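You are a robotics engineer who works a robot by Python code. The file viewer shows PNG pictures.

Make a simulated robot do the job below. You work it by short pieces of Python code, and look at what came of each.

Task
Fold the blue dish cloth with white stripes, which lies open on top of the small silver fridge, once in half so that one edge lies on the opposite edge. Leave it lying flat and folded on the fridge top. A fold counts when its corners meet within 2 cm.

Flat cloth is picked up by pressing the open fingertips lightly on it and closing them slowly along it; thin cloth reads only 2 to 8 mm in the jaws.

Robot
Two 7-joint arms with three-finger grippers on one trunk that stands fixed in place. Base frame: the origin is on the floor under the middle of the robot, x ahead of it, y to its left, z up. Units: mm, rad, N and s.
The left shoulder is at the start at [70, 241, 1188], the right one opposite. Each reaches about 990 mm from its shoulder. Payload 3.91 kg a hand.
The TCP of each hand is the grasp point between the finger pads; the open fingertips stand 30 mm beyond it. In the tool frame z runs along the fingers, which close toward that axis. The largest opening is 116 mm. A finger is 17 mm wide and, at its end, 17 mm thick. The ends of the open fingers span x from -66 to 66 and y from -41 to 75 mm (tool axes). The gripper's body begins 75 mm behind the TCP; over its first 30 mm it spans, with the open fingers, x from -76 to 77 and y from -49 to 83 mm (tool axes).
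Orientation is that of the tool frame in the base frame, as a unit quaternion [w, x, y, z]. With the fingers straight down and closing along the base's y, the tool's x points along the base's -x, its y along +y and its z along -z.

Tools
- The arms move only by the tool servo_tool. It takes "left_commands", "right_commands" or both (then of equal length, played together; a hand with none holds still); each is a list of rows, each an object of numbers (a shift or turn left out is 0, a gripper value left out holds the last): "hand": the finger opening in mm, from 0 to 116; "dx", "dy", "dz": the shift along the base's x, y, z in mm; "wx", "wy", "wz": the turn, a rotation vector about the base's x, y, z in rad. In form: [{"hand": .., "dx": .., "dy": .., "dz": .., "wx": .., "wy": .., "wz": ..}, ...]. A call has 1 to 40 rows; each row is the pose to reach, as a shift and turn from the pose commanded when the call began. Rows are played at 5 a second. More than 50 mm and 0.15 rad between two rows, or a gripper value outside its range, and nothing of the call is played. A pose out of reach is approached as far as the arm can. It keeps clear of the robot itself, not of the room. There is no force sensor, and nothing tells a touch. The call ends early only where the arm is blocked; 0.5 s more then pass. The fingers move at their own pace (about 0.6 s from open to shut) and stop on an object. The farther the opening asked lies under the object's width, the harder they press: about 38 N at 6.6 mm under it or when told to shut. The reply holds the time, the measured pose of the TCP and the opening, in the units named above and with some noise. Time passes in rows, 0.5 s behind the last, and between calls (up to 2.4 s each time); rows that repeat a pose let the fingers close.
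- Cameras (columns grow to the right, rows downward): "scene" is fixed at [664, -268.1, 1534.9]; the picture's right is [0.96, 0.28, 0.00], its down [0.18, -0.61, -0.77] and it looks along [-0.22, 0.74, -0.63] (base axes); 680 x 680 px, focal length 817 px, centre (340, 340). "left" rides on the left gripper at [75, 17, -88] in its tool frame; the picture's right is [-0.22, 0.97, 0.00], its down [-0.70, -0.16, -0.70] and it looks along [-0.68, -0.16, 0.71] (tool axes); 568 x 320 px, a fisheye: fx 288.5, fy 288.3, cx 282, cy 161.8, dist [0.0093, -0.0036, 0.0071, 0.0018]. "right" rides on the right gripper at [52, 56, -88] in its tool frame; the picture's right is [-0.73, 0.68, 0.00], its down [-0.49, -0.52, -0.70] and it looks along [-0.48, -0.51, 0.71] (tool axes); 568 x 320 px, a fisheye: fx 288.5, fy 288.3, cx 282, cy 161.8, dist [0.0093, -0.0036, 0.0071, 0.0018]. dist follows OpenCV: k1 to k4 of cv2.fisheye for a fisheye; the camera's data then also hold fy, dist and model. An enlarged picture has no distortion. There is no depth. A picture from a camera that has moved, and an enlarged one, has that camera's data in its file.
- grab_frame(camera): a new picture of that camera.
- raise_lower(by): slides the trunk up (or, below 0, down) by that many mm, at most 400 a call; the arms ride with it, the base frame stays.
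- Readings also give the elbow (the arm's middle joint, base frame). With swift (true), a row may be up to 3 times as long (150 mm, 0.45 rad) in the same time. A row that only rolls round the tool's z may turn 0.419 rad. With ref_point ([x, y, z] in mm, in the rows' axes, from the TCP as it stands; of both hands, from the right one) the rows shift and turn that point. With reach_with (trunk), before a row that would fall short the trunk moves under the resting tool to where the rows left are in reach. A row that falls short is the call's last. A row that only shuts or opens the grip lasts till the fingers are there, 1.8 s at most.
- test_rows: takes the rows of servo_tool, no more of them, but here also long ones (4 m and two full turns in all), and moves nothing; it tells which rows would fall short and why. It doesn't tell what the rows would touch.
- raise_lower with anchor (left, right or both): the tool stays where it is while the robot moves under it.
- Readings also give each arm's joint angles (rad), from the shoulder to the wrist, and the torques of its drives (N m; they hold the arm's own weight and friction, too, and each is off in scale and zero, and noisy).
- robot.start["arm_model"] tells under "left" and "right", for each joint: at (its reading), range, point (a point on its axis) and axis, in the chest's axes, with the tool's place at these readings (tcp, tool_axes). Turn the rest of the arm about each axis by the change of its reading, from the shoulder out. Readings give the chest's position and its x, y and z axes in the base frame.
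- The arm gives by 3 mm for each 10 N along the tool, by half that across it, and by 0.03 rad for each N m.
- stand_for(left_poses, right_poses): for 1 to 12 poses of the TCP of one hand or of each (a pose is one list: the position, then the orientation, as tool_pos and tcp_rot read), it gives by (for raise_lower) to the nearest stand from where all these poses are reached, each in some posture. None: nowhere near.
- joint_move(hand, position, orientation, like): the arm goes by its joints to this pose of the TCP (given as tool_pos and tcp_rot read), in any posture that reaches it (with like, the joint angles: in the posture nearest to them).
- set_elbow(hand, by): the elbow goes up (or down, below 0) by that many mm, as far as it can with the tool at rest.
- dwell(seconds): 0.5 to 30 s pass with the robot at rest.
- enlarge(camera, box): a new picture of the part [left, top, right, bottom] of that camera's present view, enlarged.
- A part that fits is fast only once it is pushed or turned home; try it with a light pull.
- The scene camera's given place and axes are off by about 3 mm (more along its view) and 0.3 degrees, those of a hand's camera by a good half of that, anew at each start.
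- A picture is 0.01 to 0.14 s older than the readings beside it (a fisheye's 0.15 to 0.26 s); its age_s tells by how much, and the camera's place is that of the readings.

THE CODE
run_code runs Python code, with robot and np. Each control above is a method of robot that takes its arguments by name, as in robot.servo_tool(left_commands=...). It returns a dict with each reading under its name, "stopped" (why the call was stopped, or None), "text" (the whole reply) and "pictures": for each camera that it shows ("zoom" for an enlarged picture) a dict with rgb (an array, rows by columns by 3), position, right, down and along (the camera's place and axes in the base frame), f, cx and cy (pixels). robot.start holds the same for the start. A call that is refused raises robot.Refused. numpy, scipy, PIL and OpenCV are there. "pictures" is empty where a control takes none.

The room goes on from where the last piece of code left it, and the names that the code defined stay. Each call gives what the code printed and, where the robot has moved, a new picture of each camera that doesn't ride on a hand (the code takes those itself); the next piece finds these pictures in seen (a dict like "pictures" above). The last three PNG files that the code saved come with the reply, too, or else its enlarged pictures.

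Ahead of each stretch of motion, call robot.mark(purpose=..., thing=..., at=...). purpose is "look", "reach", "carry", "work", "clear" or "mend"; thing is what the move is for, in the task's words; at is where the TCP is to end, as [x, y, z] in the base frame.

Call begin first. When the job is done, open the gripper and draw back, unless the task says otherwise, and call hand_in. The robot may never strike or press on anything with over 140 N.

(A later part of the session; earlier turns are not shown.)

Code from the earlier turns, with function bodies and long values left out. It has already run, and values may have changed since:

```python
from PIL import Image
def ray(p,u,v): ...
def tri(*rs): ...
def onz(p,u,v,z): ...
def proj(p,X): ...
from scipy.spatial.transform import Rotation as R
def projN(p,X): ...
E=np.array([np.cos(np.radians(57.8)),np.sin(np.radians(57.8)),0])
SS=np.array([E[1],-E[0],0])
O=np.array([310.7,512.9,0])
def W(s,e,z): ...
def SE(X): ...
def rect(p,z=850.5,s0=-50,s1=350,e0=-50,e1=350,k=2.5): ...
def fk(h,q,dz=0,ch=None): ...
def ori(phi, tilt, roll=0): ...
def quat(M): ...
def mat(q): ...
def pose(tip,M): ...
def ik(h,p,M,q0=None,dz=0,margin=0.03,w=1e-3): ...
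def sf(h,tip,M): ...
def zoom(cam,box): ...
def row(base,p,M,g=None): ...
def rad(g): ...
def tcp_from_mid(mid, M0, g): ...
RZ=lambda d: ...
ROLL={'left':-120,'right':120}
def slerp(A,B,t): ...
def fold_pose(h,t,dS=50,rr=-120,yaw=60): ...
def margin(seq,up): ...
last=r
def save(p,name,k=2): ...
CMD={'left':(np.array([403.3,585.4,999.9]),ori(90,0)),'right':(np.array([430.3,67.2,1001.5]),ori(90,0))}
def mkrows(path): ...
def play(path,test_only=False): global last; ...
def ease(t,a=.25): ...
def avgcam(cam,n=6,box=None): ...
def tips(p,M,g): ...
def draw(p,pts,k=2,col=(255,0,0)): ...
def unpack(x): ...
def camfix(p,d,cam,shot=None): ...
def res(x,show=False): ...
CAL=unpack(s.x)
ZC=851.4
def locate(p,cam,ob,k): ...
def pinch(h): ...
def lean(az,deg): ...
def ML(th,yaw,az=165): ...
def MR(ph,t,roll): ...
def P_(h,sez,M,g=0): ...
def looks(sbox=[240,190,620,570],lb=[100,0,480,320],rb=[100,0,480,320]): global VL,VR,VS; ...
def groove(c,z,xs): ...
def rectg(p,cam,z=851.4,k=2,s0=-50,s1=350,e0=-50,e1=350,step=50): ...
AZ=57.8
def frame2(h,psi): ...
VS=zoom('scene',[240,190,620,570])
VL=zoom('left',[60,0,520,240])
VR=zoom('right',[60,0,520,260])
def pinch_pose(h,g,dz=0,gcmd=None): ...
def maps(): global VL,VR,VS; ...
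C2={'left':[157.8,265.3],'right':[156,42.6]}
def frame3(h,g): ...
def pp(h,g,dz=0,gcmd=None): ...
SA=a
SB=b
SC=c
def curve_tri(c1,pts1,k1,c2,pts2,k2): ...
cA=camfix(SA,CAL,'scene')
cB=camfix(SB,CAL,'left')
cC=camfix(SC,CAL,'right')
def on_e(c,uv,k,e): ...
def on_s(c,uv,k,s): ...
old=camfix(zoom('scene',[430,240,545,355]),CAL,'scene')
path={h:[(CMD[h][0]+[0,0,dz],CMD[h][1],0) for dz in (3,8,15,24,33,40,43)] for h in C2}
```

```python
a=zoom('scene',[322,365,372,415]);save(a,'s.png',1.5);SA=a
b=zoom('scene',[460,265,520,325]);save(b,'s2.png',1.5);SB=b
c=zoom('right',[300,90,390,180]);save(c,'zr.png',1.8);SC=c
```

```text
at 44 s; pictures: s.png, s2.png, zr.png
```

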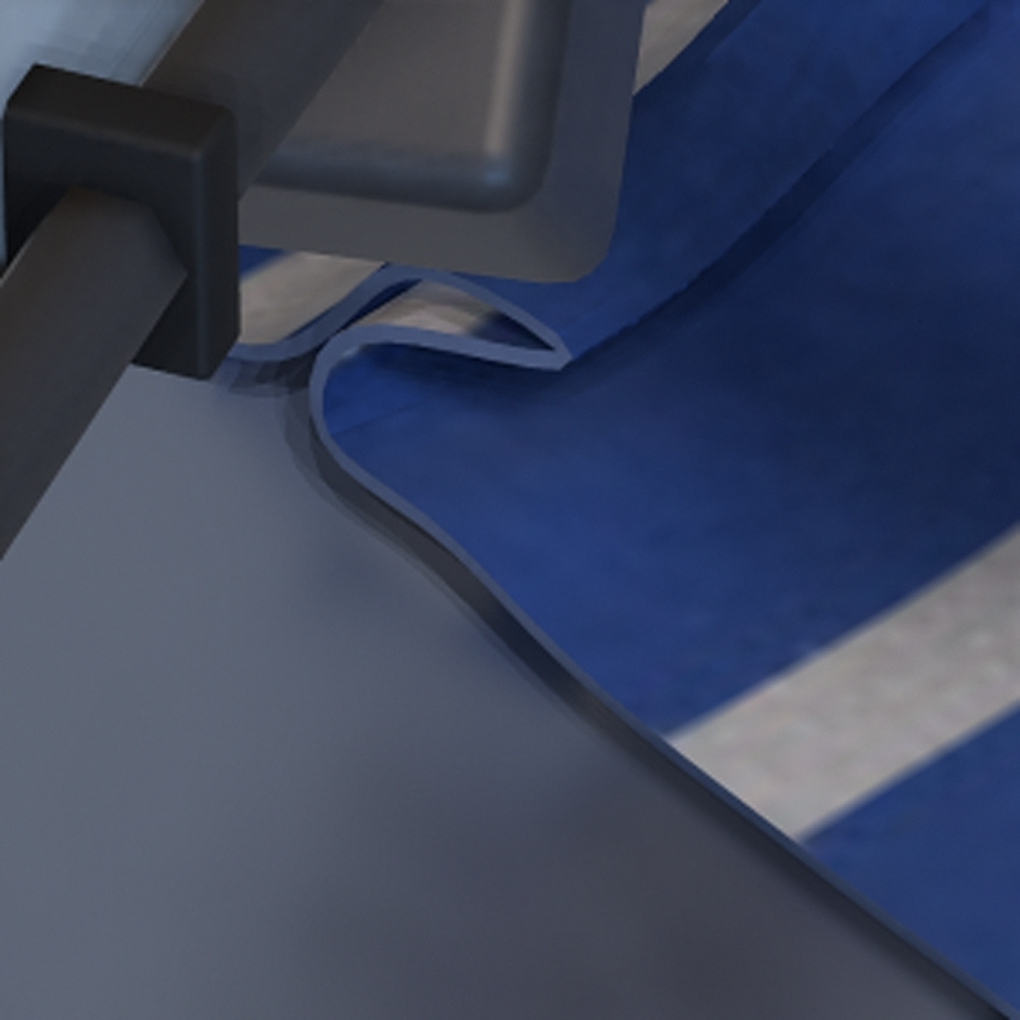

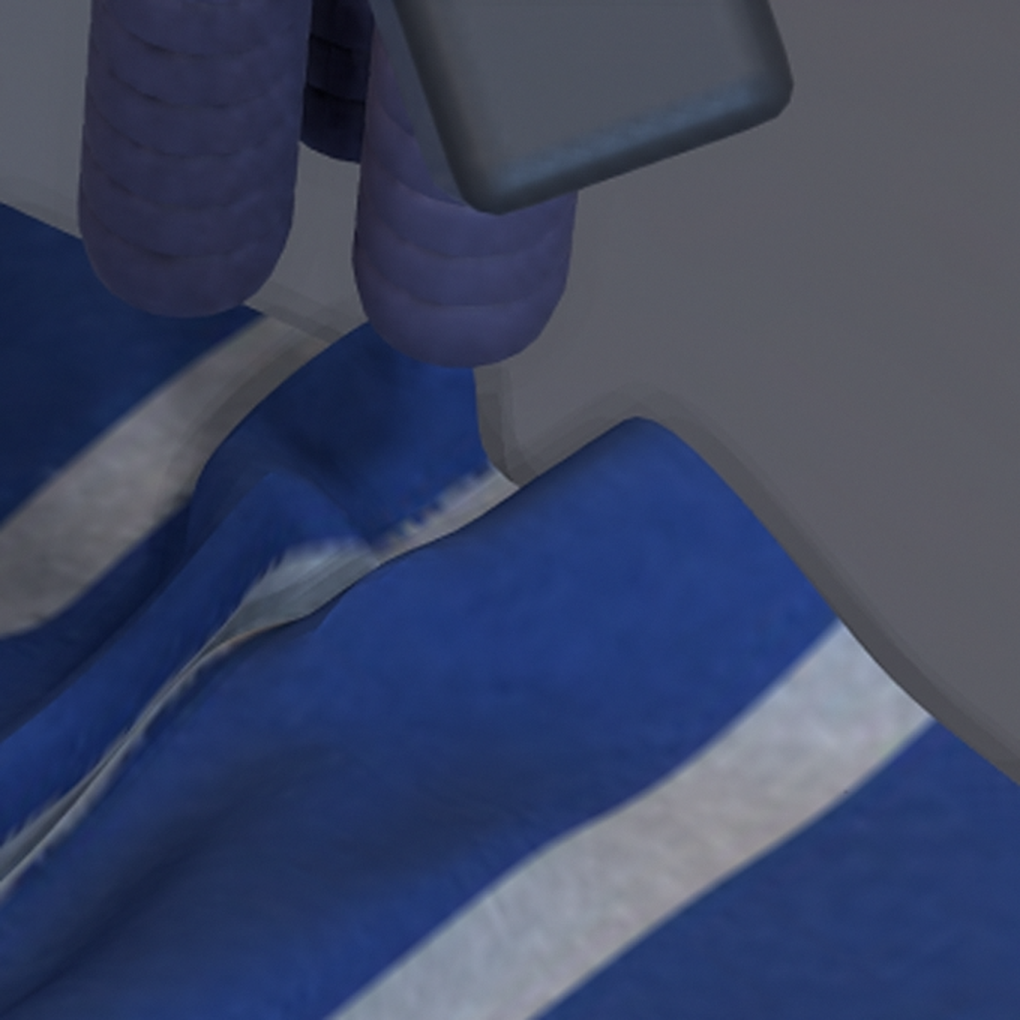

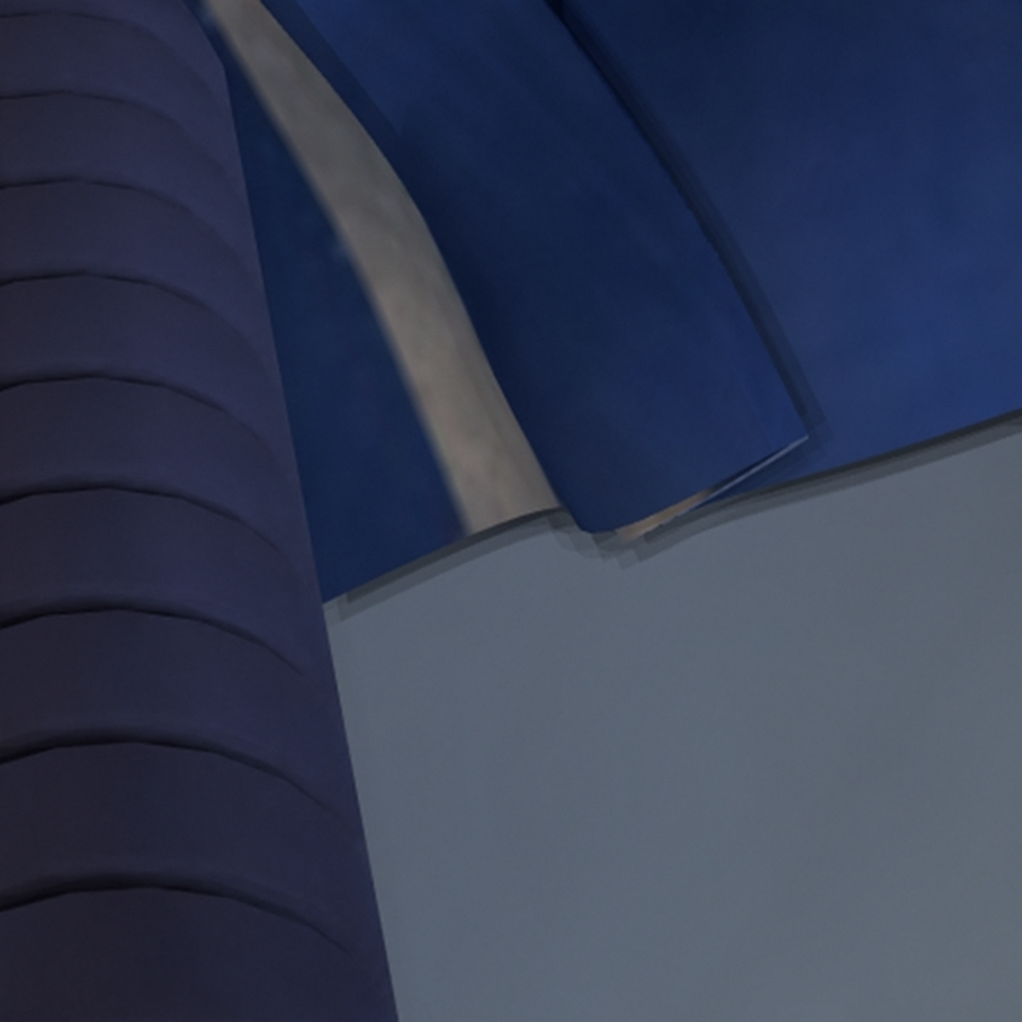

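```python
maps()
```

```text
at 47 s; pictures: a.png, b.png, s.png
```

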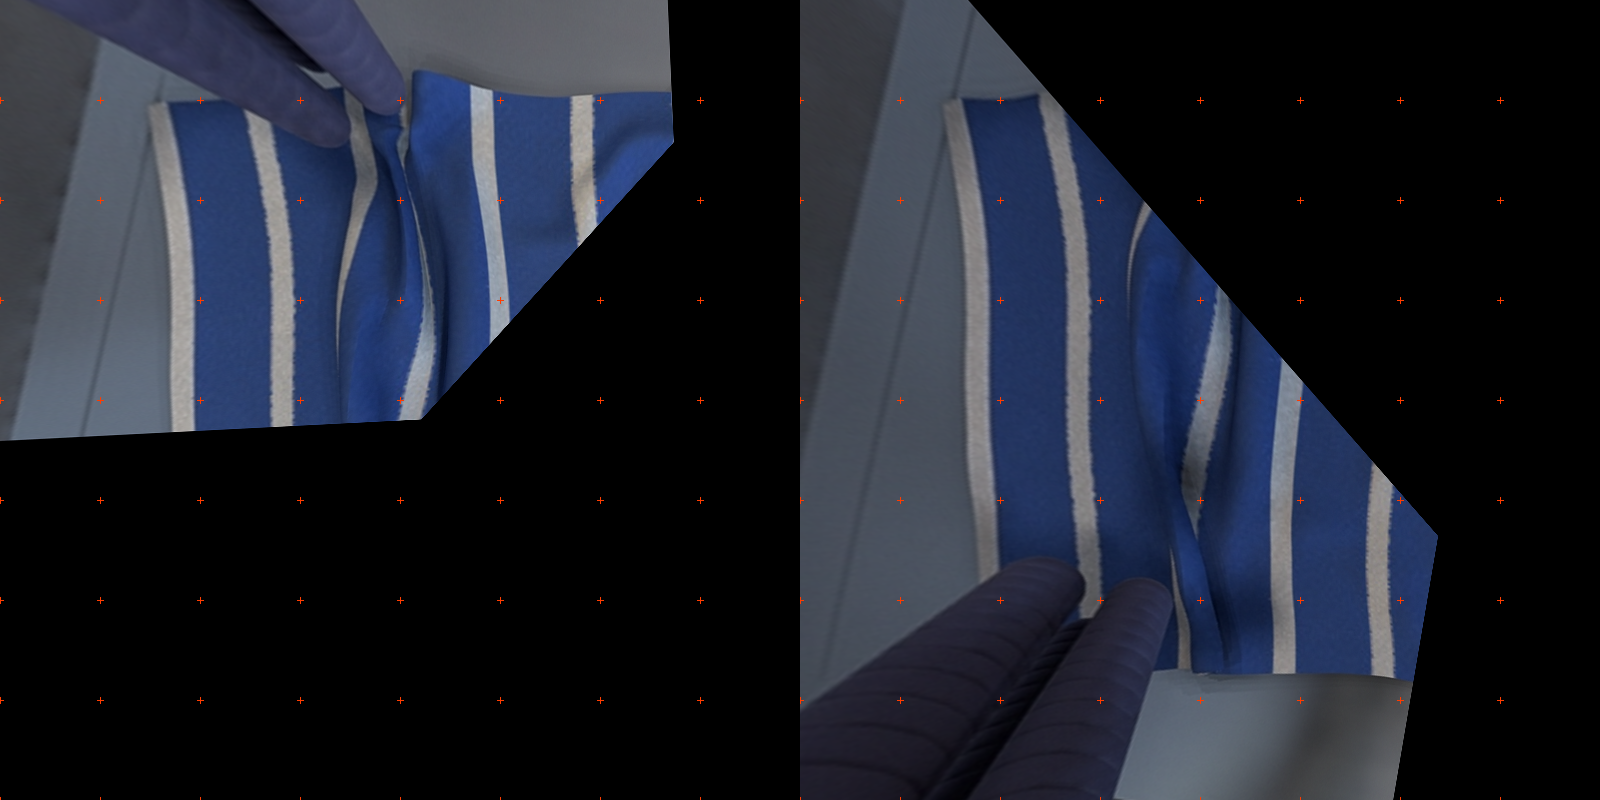

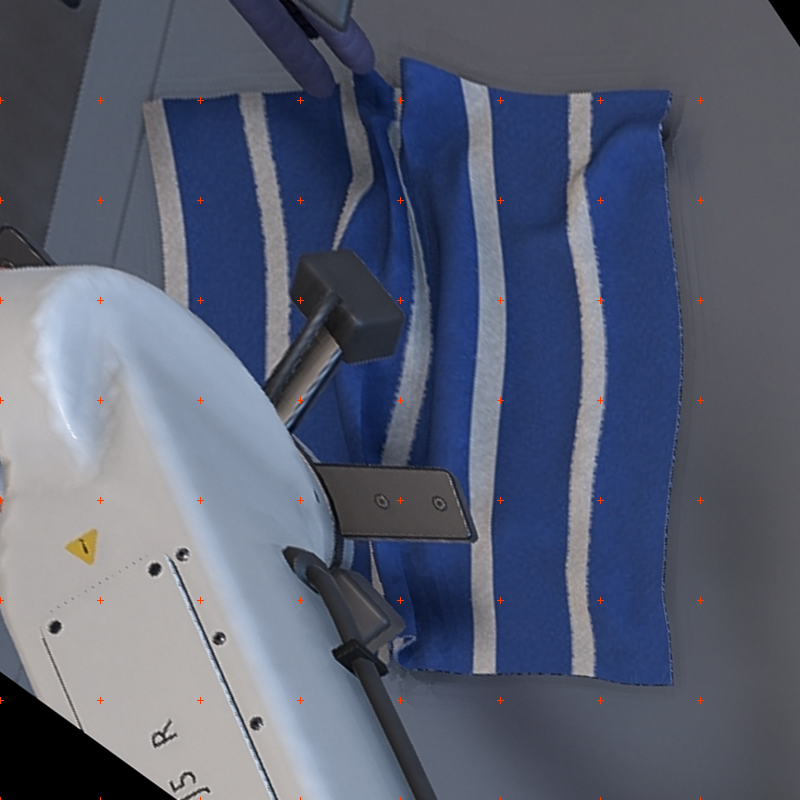

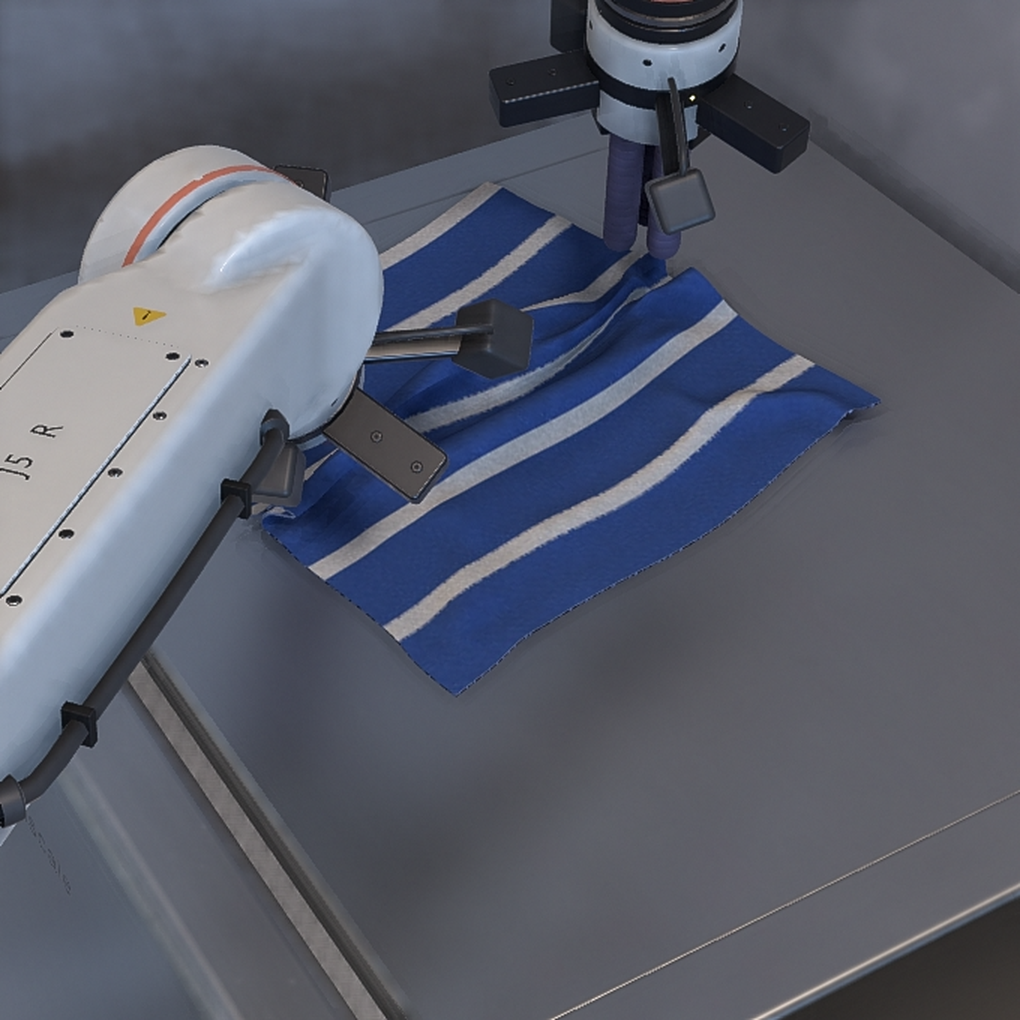

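```python
TL={'left':14,'right':36};DL={'left':17,'right':20};PRESS={'left':3.6,'right':2.6}
def frame4(h,g,t=None,rot=0):
    t=TL[h] if t is None else t
    D=3**.5*rad(g);pm=np.degrees(np.arctan(.57735/np.cos(np.radians(t))))
    psi=min(pm,np.degrees(np.arcsin(min(1,DL[h]/D))))
    Mo=R.from_rotvec(np.radians(rot)*E).as_matrix()@ori(AZ+psi,t);return Mo,Mo@RZ(ROLL[h])
def outer_pose(h,sez,g,t=None,rot=0):
    # sez: centre of the +s ball
    Mo,M=frame4(h,g,t,rot);sg=np.sign(Mo[:,0]@SS)
    mid=W(*sez)-sg*.866*rad(g)*Mo[:,0]
    return (tcp_from_mid(mid,Mo,g),M,g)
OUT={'left':[272,289.5],'right':[273,40.5]}
ROT=11
p,M,g=outer_pose('left',(272,289,858),116,rot=ROT);print([SE(x).round() for x in tips(p,M,116)])
path={}
for h in OUT:
    s0,e0=OUT[h];z0=ZC+8.4-PRESS[h];tt=None if h=='left' else 42
    p1,M1,_=outer_pose(h,(s0,e0,z0+14),116,tt,ROT)
    path[h]=[]
    for i in range(1,8):
        t=float(ease(i/7));q=CMD[h][0]+(p1-CMD[h][0])*t;q[2]+=5*np.sin(np.pi*t)
        path[h].append((q,slerp(CMD[h][1],M1,t),min(116,8.4+108*i/6)))
    path[h]+=[outer_pose(h,(s0,e0,z0+dz),116,tt,ROT) for dz in (5,0)]
    for i in range(1,11):
        t=float(ease(i/10))
        path[h].append(outer_pose(h,(s0+85*t,e0,z0),116,None if h=='left' else 42-6*t,ROT-5*t**2))
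robot.mark(purpose='mend',thing='pull the pleats out of the dish cloth',at=[float(v) for v in path['left'][-1][0].round()])
r=play(path,test_only=True)
```

```text
[array([160., 272., 880.]), array([207., 376., 895.]), array([272., 289., 858.])]
left 19 rows, max step [14.471  0.082]
right 19 rows, max step [11.809  0.099]
every row is in reach
at 47 s; pictures: scene
```

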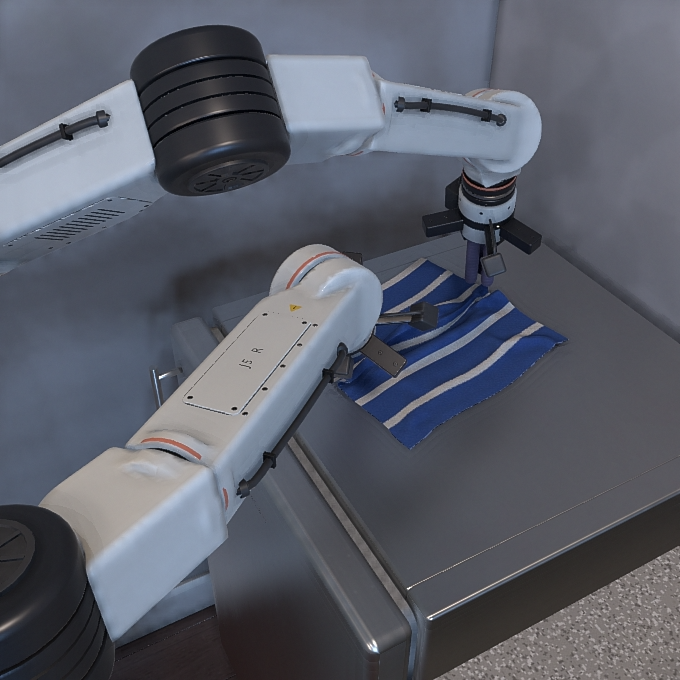

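```python
OUT={'left':[272,289.5],'right':[274.5,40.5]}
path={}
for h in OUT:
    s0,e0=OUT[h];z0=ZC+8.4-PRESS[h];tt=None if h=='left' else 42
    p1,M1,_=outer_pose(h,(s0,e0,z0+14),116,tt,ROT)
    path[h]=[]
    for i in range(1,7):
        t=float(ease(i/6));q=CMD[h][0]+(p1-CMD[h][0])*t;q[2]+=5*np.sin(np.pi*t)
        path[h].append((q,slerp(CMD[h][1],M1,t),min(116,8.4+108*i/5)))
    path[h]+=[outer_pose(h,(s0,e0,z0+dz),116,tt,ROT) for dz in (5,0)]
    for i in range(1,10):
        t=float(ease(i/9))
        path[h].append(outer_pose(h,(s0+85*t,e0,z0),116,None if h=='left' else 42-6*t,ROT-5*t**2))
r=play(path)
def maps(s0=0,s1=400,sbox=[260,190,680,610]):
    global VS,VL,VR
    VS=zoom('scene',sbox);VL=zoom('left',[60,0,520,240]);VR=zoom('right',[60,0,520,260])
    Image.fromarray(np.hstack([rectg(VL,'left',s0=s0,s1=s1),rectg(VR,'right',s0=s0,s1=s1)])).save('a.png')
    Image.fromarray(rectg(VS,'scene',s0=s0,s1=s1)).save('b.png');save(VS,'s.png',1.5)
maps()
```

```text
left 17 rows, max step [16.7    0.096]
right 17 rows, max step [14.015  0.116]
every row is in reach
time_s: 53.6
left_tool_pos: [728.6, 613.1, 895.1]
left_tcp_rot: [-0.103, 0.733, -0.666, -0.088]
left_finger_gap: 115.8
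left_joint angles: [1.911, 0.127, -0.869, 0.829, 0.956, -1.339, 1.391]
left_joint torques: [27.1, -3.92, -5.18, -7.47, -0.08, 0.03, -0.03]
left_elbow: [421.2, 313.5, 1191.7]
right_tool_pos: [590.1, 386.5, 902.5]
right_tcp_rot: [-0.27, 0.901, 0.293, 0.174]
right_finger_gap: 115.7
right_joint angles: [1.723, -0.272, 1.353, 1.059, 1.602, 0.89, 0.429]
right_joint torques: [21.47, 2.58, 10.2, -4.69, -0.02, -0.18, 0.27]
right_elbow: [416.8, -110.3, 1135.4]
left joints allow a turn about the tool's z of: [4.887, -1.571]
right joints allow a turn about the tool's z of: [2.618, -3.316]
trunk travel left (down, up): [-625.0, 215.0]
chest position: [4.7, 2.4, 1088.3]
chest axes: [[1.0, 0.0, -0.0041], [0.0, 1.0, -0.002], [0.0041, 0.002, 1.0]]
left pos err [ 0.5 -0.7  3.8] rot err [-0.007  0.004 -0.001]
right pos err [-2.  -1.8  2.4] rot err [-0.001 -0.006  0.001]
at 54 s; pictures: scene, a.png, b.png, s.png
```

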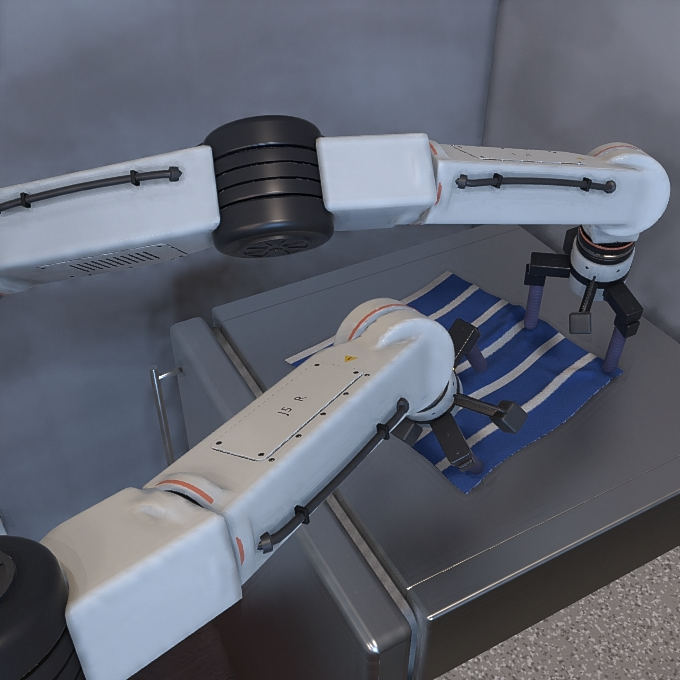

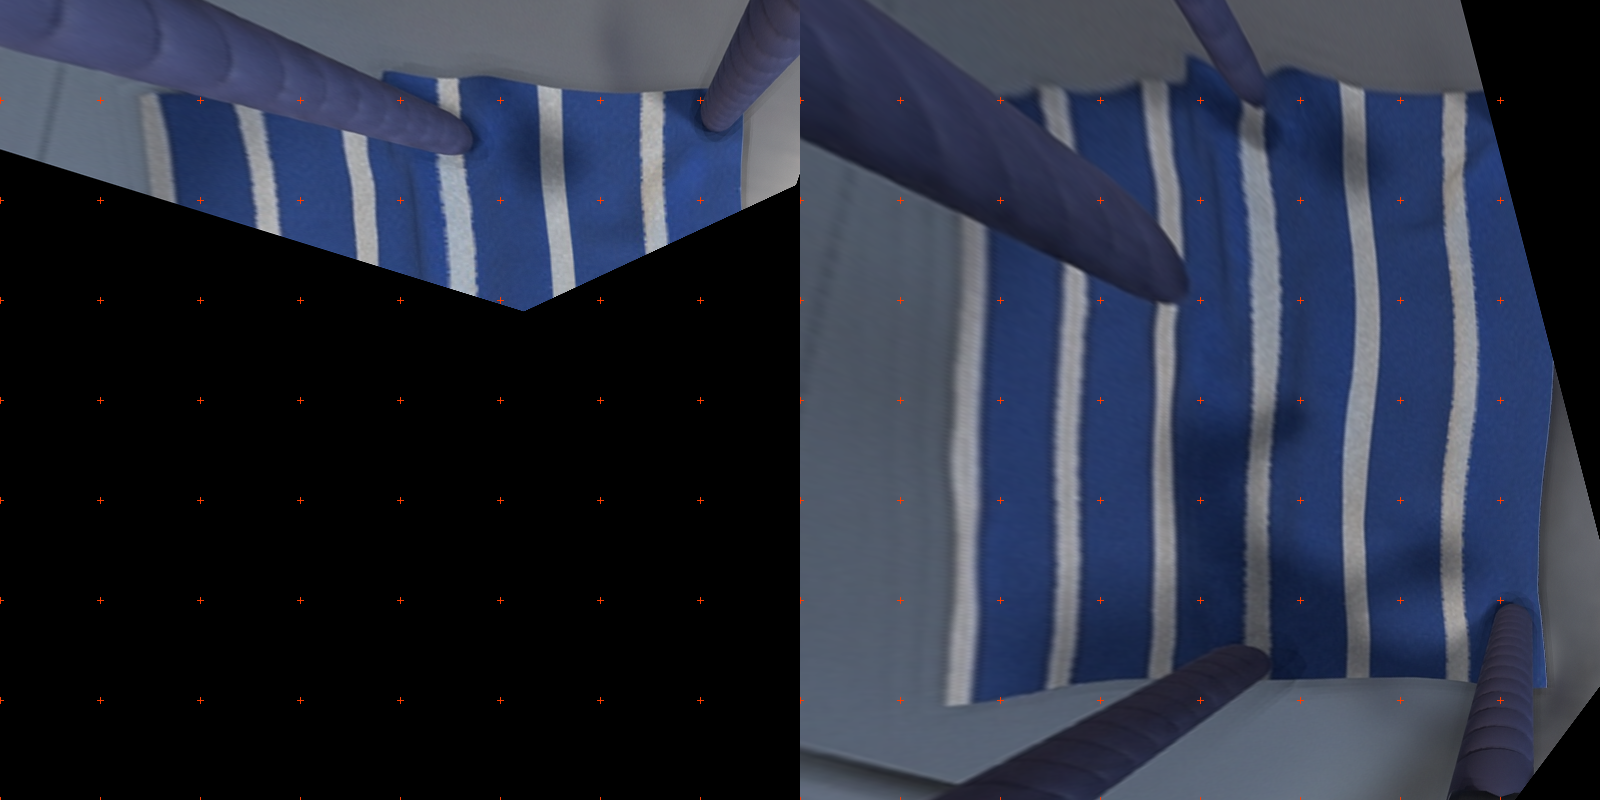

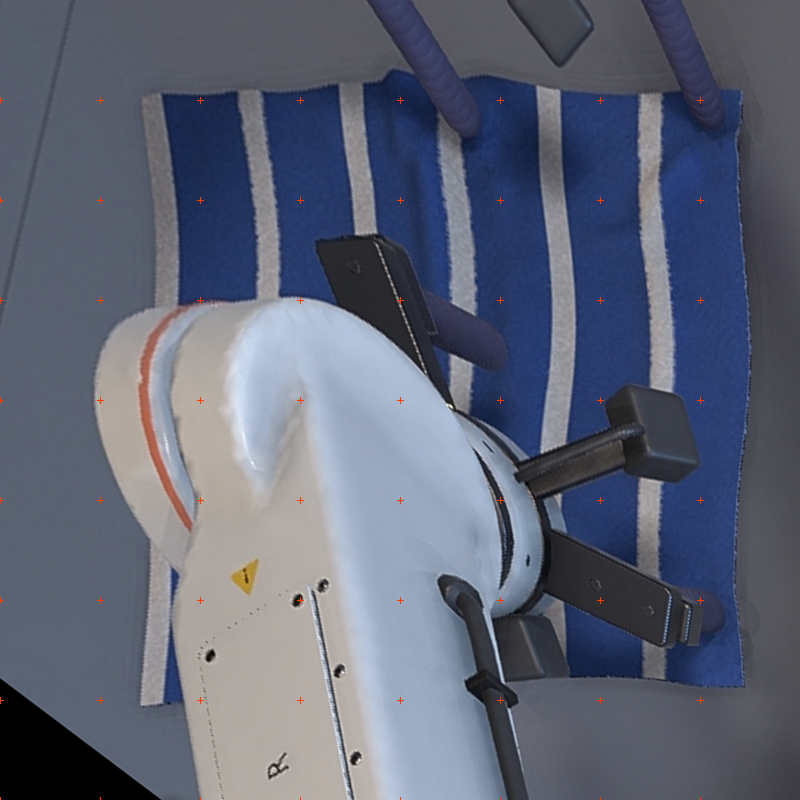

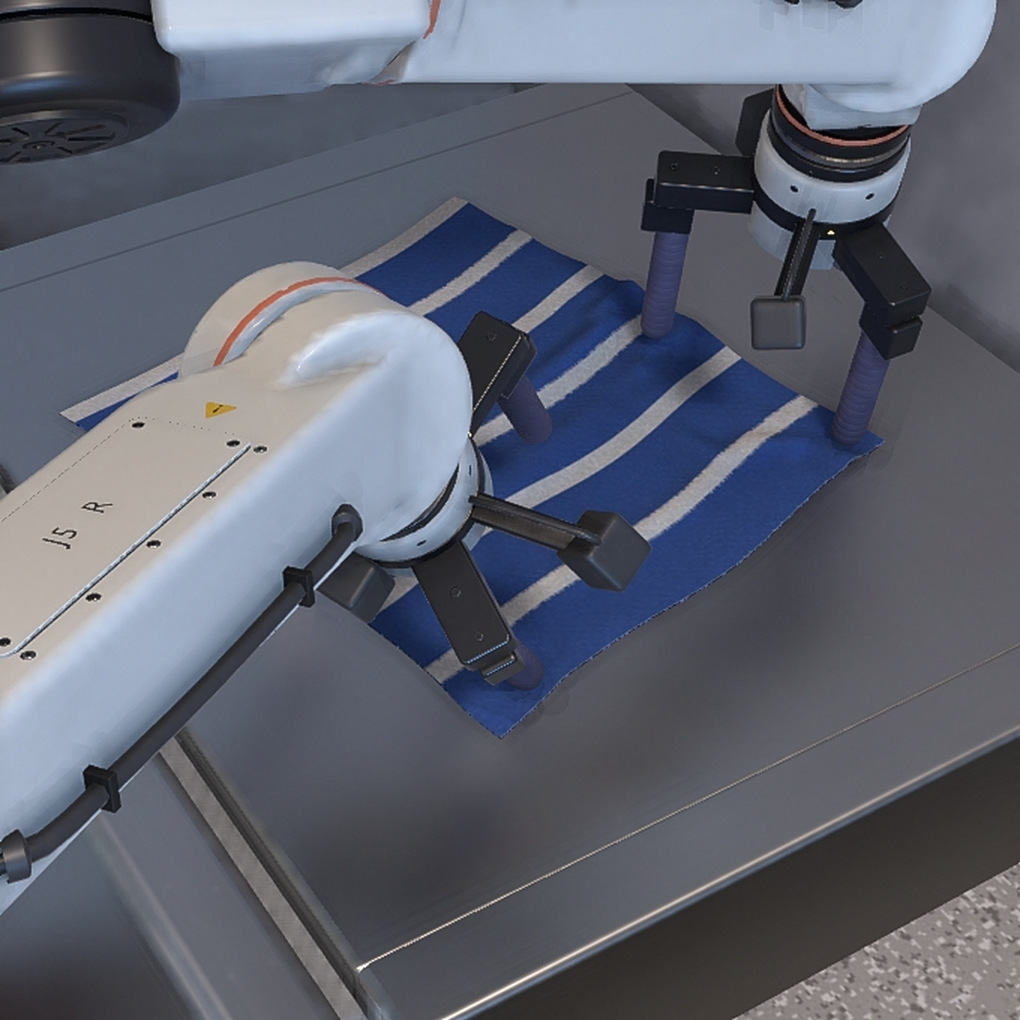

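```python
DL={'left':17,'right':18};PRESS={'left':4.0,'right':2.9}
MID={}
for h in OUT:
    p,M,_=outer_pose(h,(OUT[h][0]+85,OUT[h][1],ZC+8.4-PRESS[h]),116);Mo,_=frame4(h,116)
    MID[h]=SE(p+21.5*Mo[:,2]-.5*rad(116)*Mo[:,1])
print(MID)
def tilt(h,g): return 14 if h=='left' else 36-8*(116-g)/106.5
def gp(h,g,mid=None,gcmd=None,rot=0):
    Mo,M=frame4(h,g,tilt(h,g),rot);return (tcp_from_mid(W(*(MID[h] if mid is None else mid)),Mo,g),M,g if gcmd is None else gcmd)
path={h:[outer_pose(h,(OUT[h][0]+85,OUT[h][1],ZC+8.4-PRESS[h]+.3*(r_>0)),116,rot=r_) for r_ in (3.5,1,0)]+[gp(h,g) for g in (112,106,99,92,85,78,71,64,57,50,44,39,35)] for h in OUT}
robot.mark(purpose='mend',thing='gather a thick grip in the dish cloth',at=[float(v) for v in path['left'][-1][0].round()])
r=play(path)
looks(sbox=[360,240,660,540],lb=[120,0,460,280],rb=[120,0,460,280])
```

```text
{'left': array([300.04170684, 281.00024934, 855.8       ]), 'right': array([302.61856478,  31.500264  , 856.9       ])}
left 16 rows, max step [3.03  0.044]
right 16 rows, max step [3.176 0.047]
every row is in reach
time_s: 57.3
left_tool_pos: [714.7, 597.9, 883.5]
left_tcp_rot: [-0.108, 0.814, -0.569, -0.05]
left_finger_gap: 34.0
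left_joint angles: [1.95, 0.065, -0.881, 0.988, 1.025, -1.248, 1.532]
left_joint torques: [26.1, -4.5, -6.66, -6.47, -0.03, -0.06, 0.05]
left_elbow: [420.5, 290.1, 1203.5]
right_tool_pos: [582.7, 377.9, 885.3]
right_tcp_rot: [-0.212, 0.871, 0.419, 0.144]
right_finger_gap: 33.3
right_joint angles: [1.714, -0.328, 1.342, 0.955, 1.658, 1.072, 0.019]
right_joint torques: [21.79, 2.29, 8.9, -3.31, -0.06, -0.19, 0.28]
right_elbow: [408.8, -90.1, 1131.8]
left joints allow a turn about the tool's z of: [5.236, -1.396]
right joints allow a turn about the tool's z of: [2.967, -2.967]
trunk travel left (down, up): [-625.0, 215.0]
chest position: [4.8, 2.2, 1088.5]
chest axes: [[1.0, 0.0, -0.0041], [0.0, 1.0, -0.0018], [0.0041, 0.0018, 1.0]]
left pos err [-0.9 -0.2  3.7] rot err [-0.006  0.     0.002]
right pos err [-0.9 -0.9  3.3] rot err [-0.004  0.002  0.001]
at 59 s; pictures: scene, s.png, zl.png, zr.png
```

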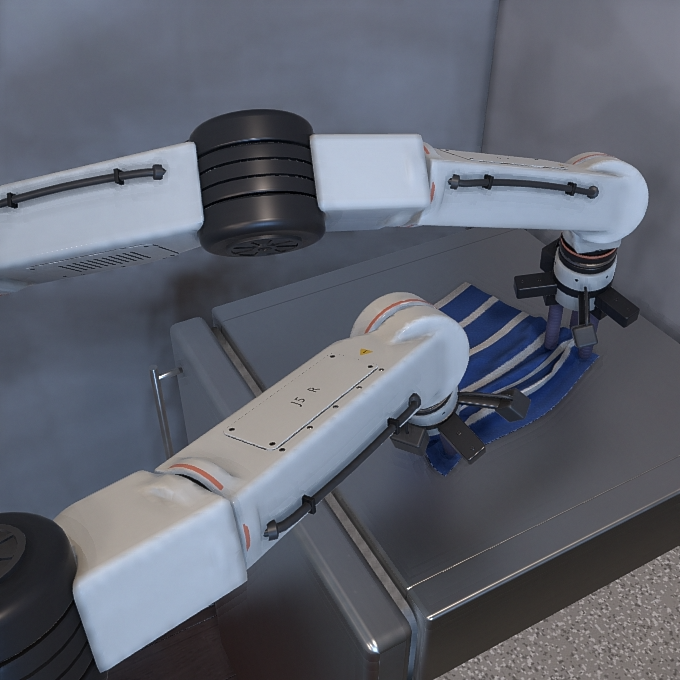

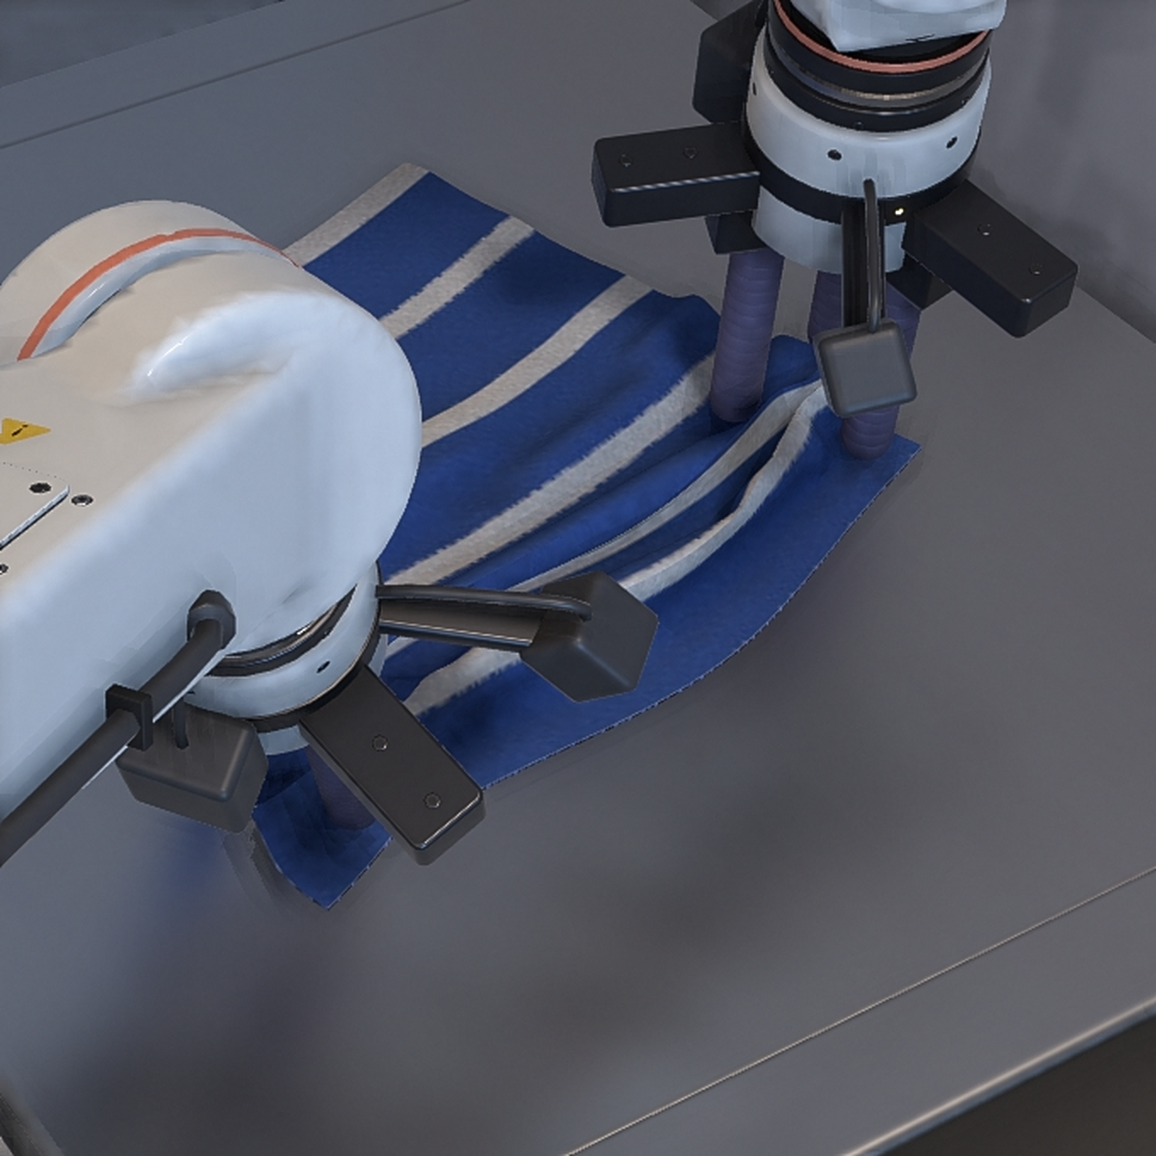

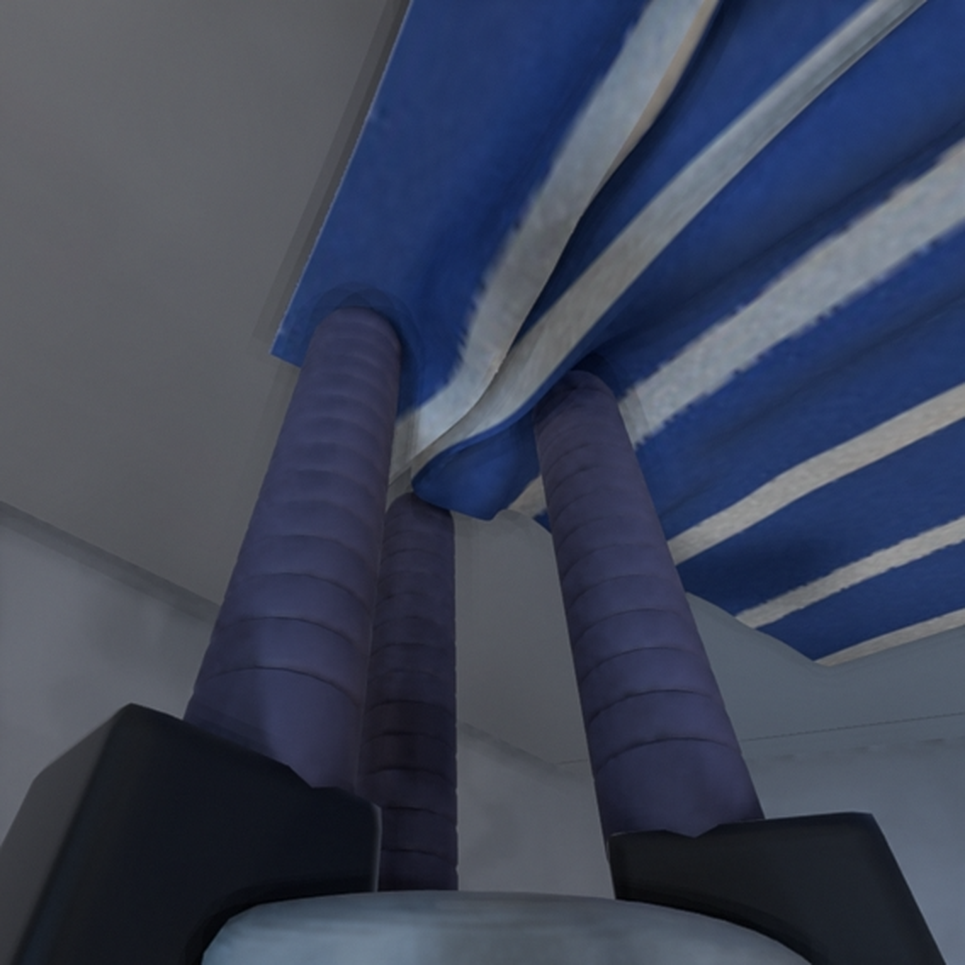

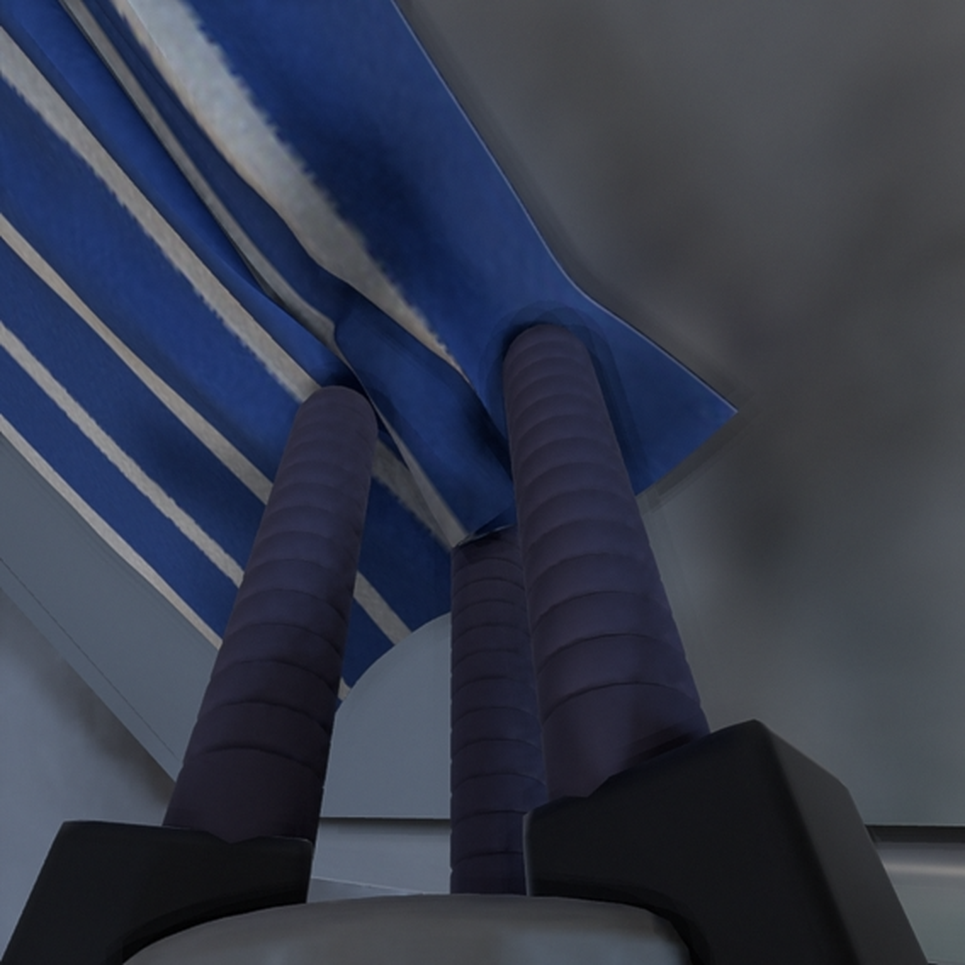

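```python
path={h:[gp(h,g) for g in (30,25,20,16,12.5)]+[gp(h,10,gcmd=8),gp(h,10,gcmd=0)] for h in OUT}
r=play(path)
looks(sbox=[400,260,640,500],lb=[200,30,380,210],rb=[200,30,380,210])
```

```text
left 7 rows, max step [1.287 0.055]
right 7 rows, max step [1.116 0.065]
every row is in reach
time_s: 60.9
left_tool_pos: [714.3, 590.3, 883.6]
left_tcp_rot: [-0.103, 0.853, -0.508, -0.058]
left_finger_gap: 8.7
left_joint angles: [1.93, 0.058, -0.89, 0.962, 1.025, -1.3, 1.723]
left_joint torques: [26.1, -2.91, -6.29, -6.67, 0.06, 0.19, -0.03]
left_elbow: [422.0, 288.3, 1198.6]
right_tool_pos: [582.3, 372.1, 883.1]
right_tcp_rot: [-0.211, 0.836, 0.492, 0.118]
right_finger_gap: 8.7
right_joint angles: [1.684, -0.358, 1.363, 0.852, 1.707, 1.189, -0.281]
right_joint torques: [20.71, 1.85, 7.78, -3.28, -0.22, -0.05, 0.15]
right_elbow: [403.9, -84.8, 1118.6]
left joints allow a turn about the tool's z of: [5.411, -1.222]
right joints allow a turn about the tool's z of: [3.316, -2.618]
trunk travel left (down, up): [-625.0, 215.0]
chest position: [3.3, 1.1, 1087.4]
chest axes: [[1.0, -0.0001, -0.0037], [0.0001, 1.0, -0.0015], [0.0037, 0.0015, 1.0]]
left pos err [-0.1 -1.8  5.3] rot err [-0.007  0.001 -0.002]
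right pos err [-1.3 -2.   4.1] rot err [-0.001  0.002  0.   ]
at 62 s; pictures: scene, s.png, zl.png, zr.png
```

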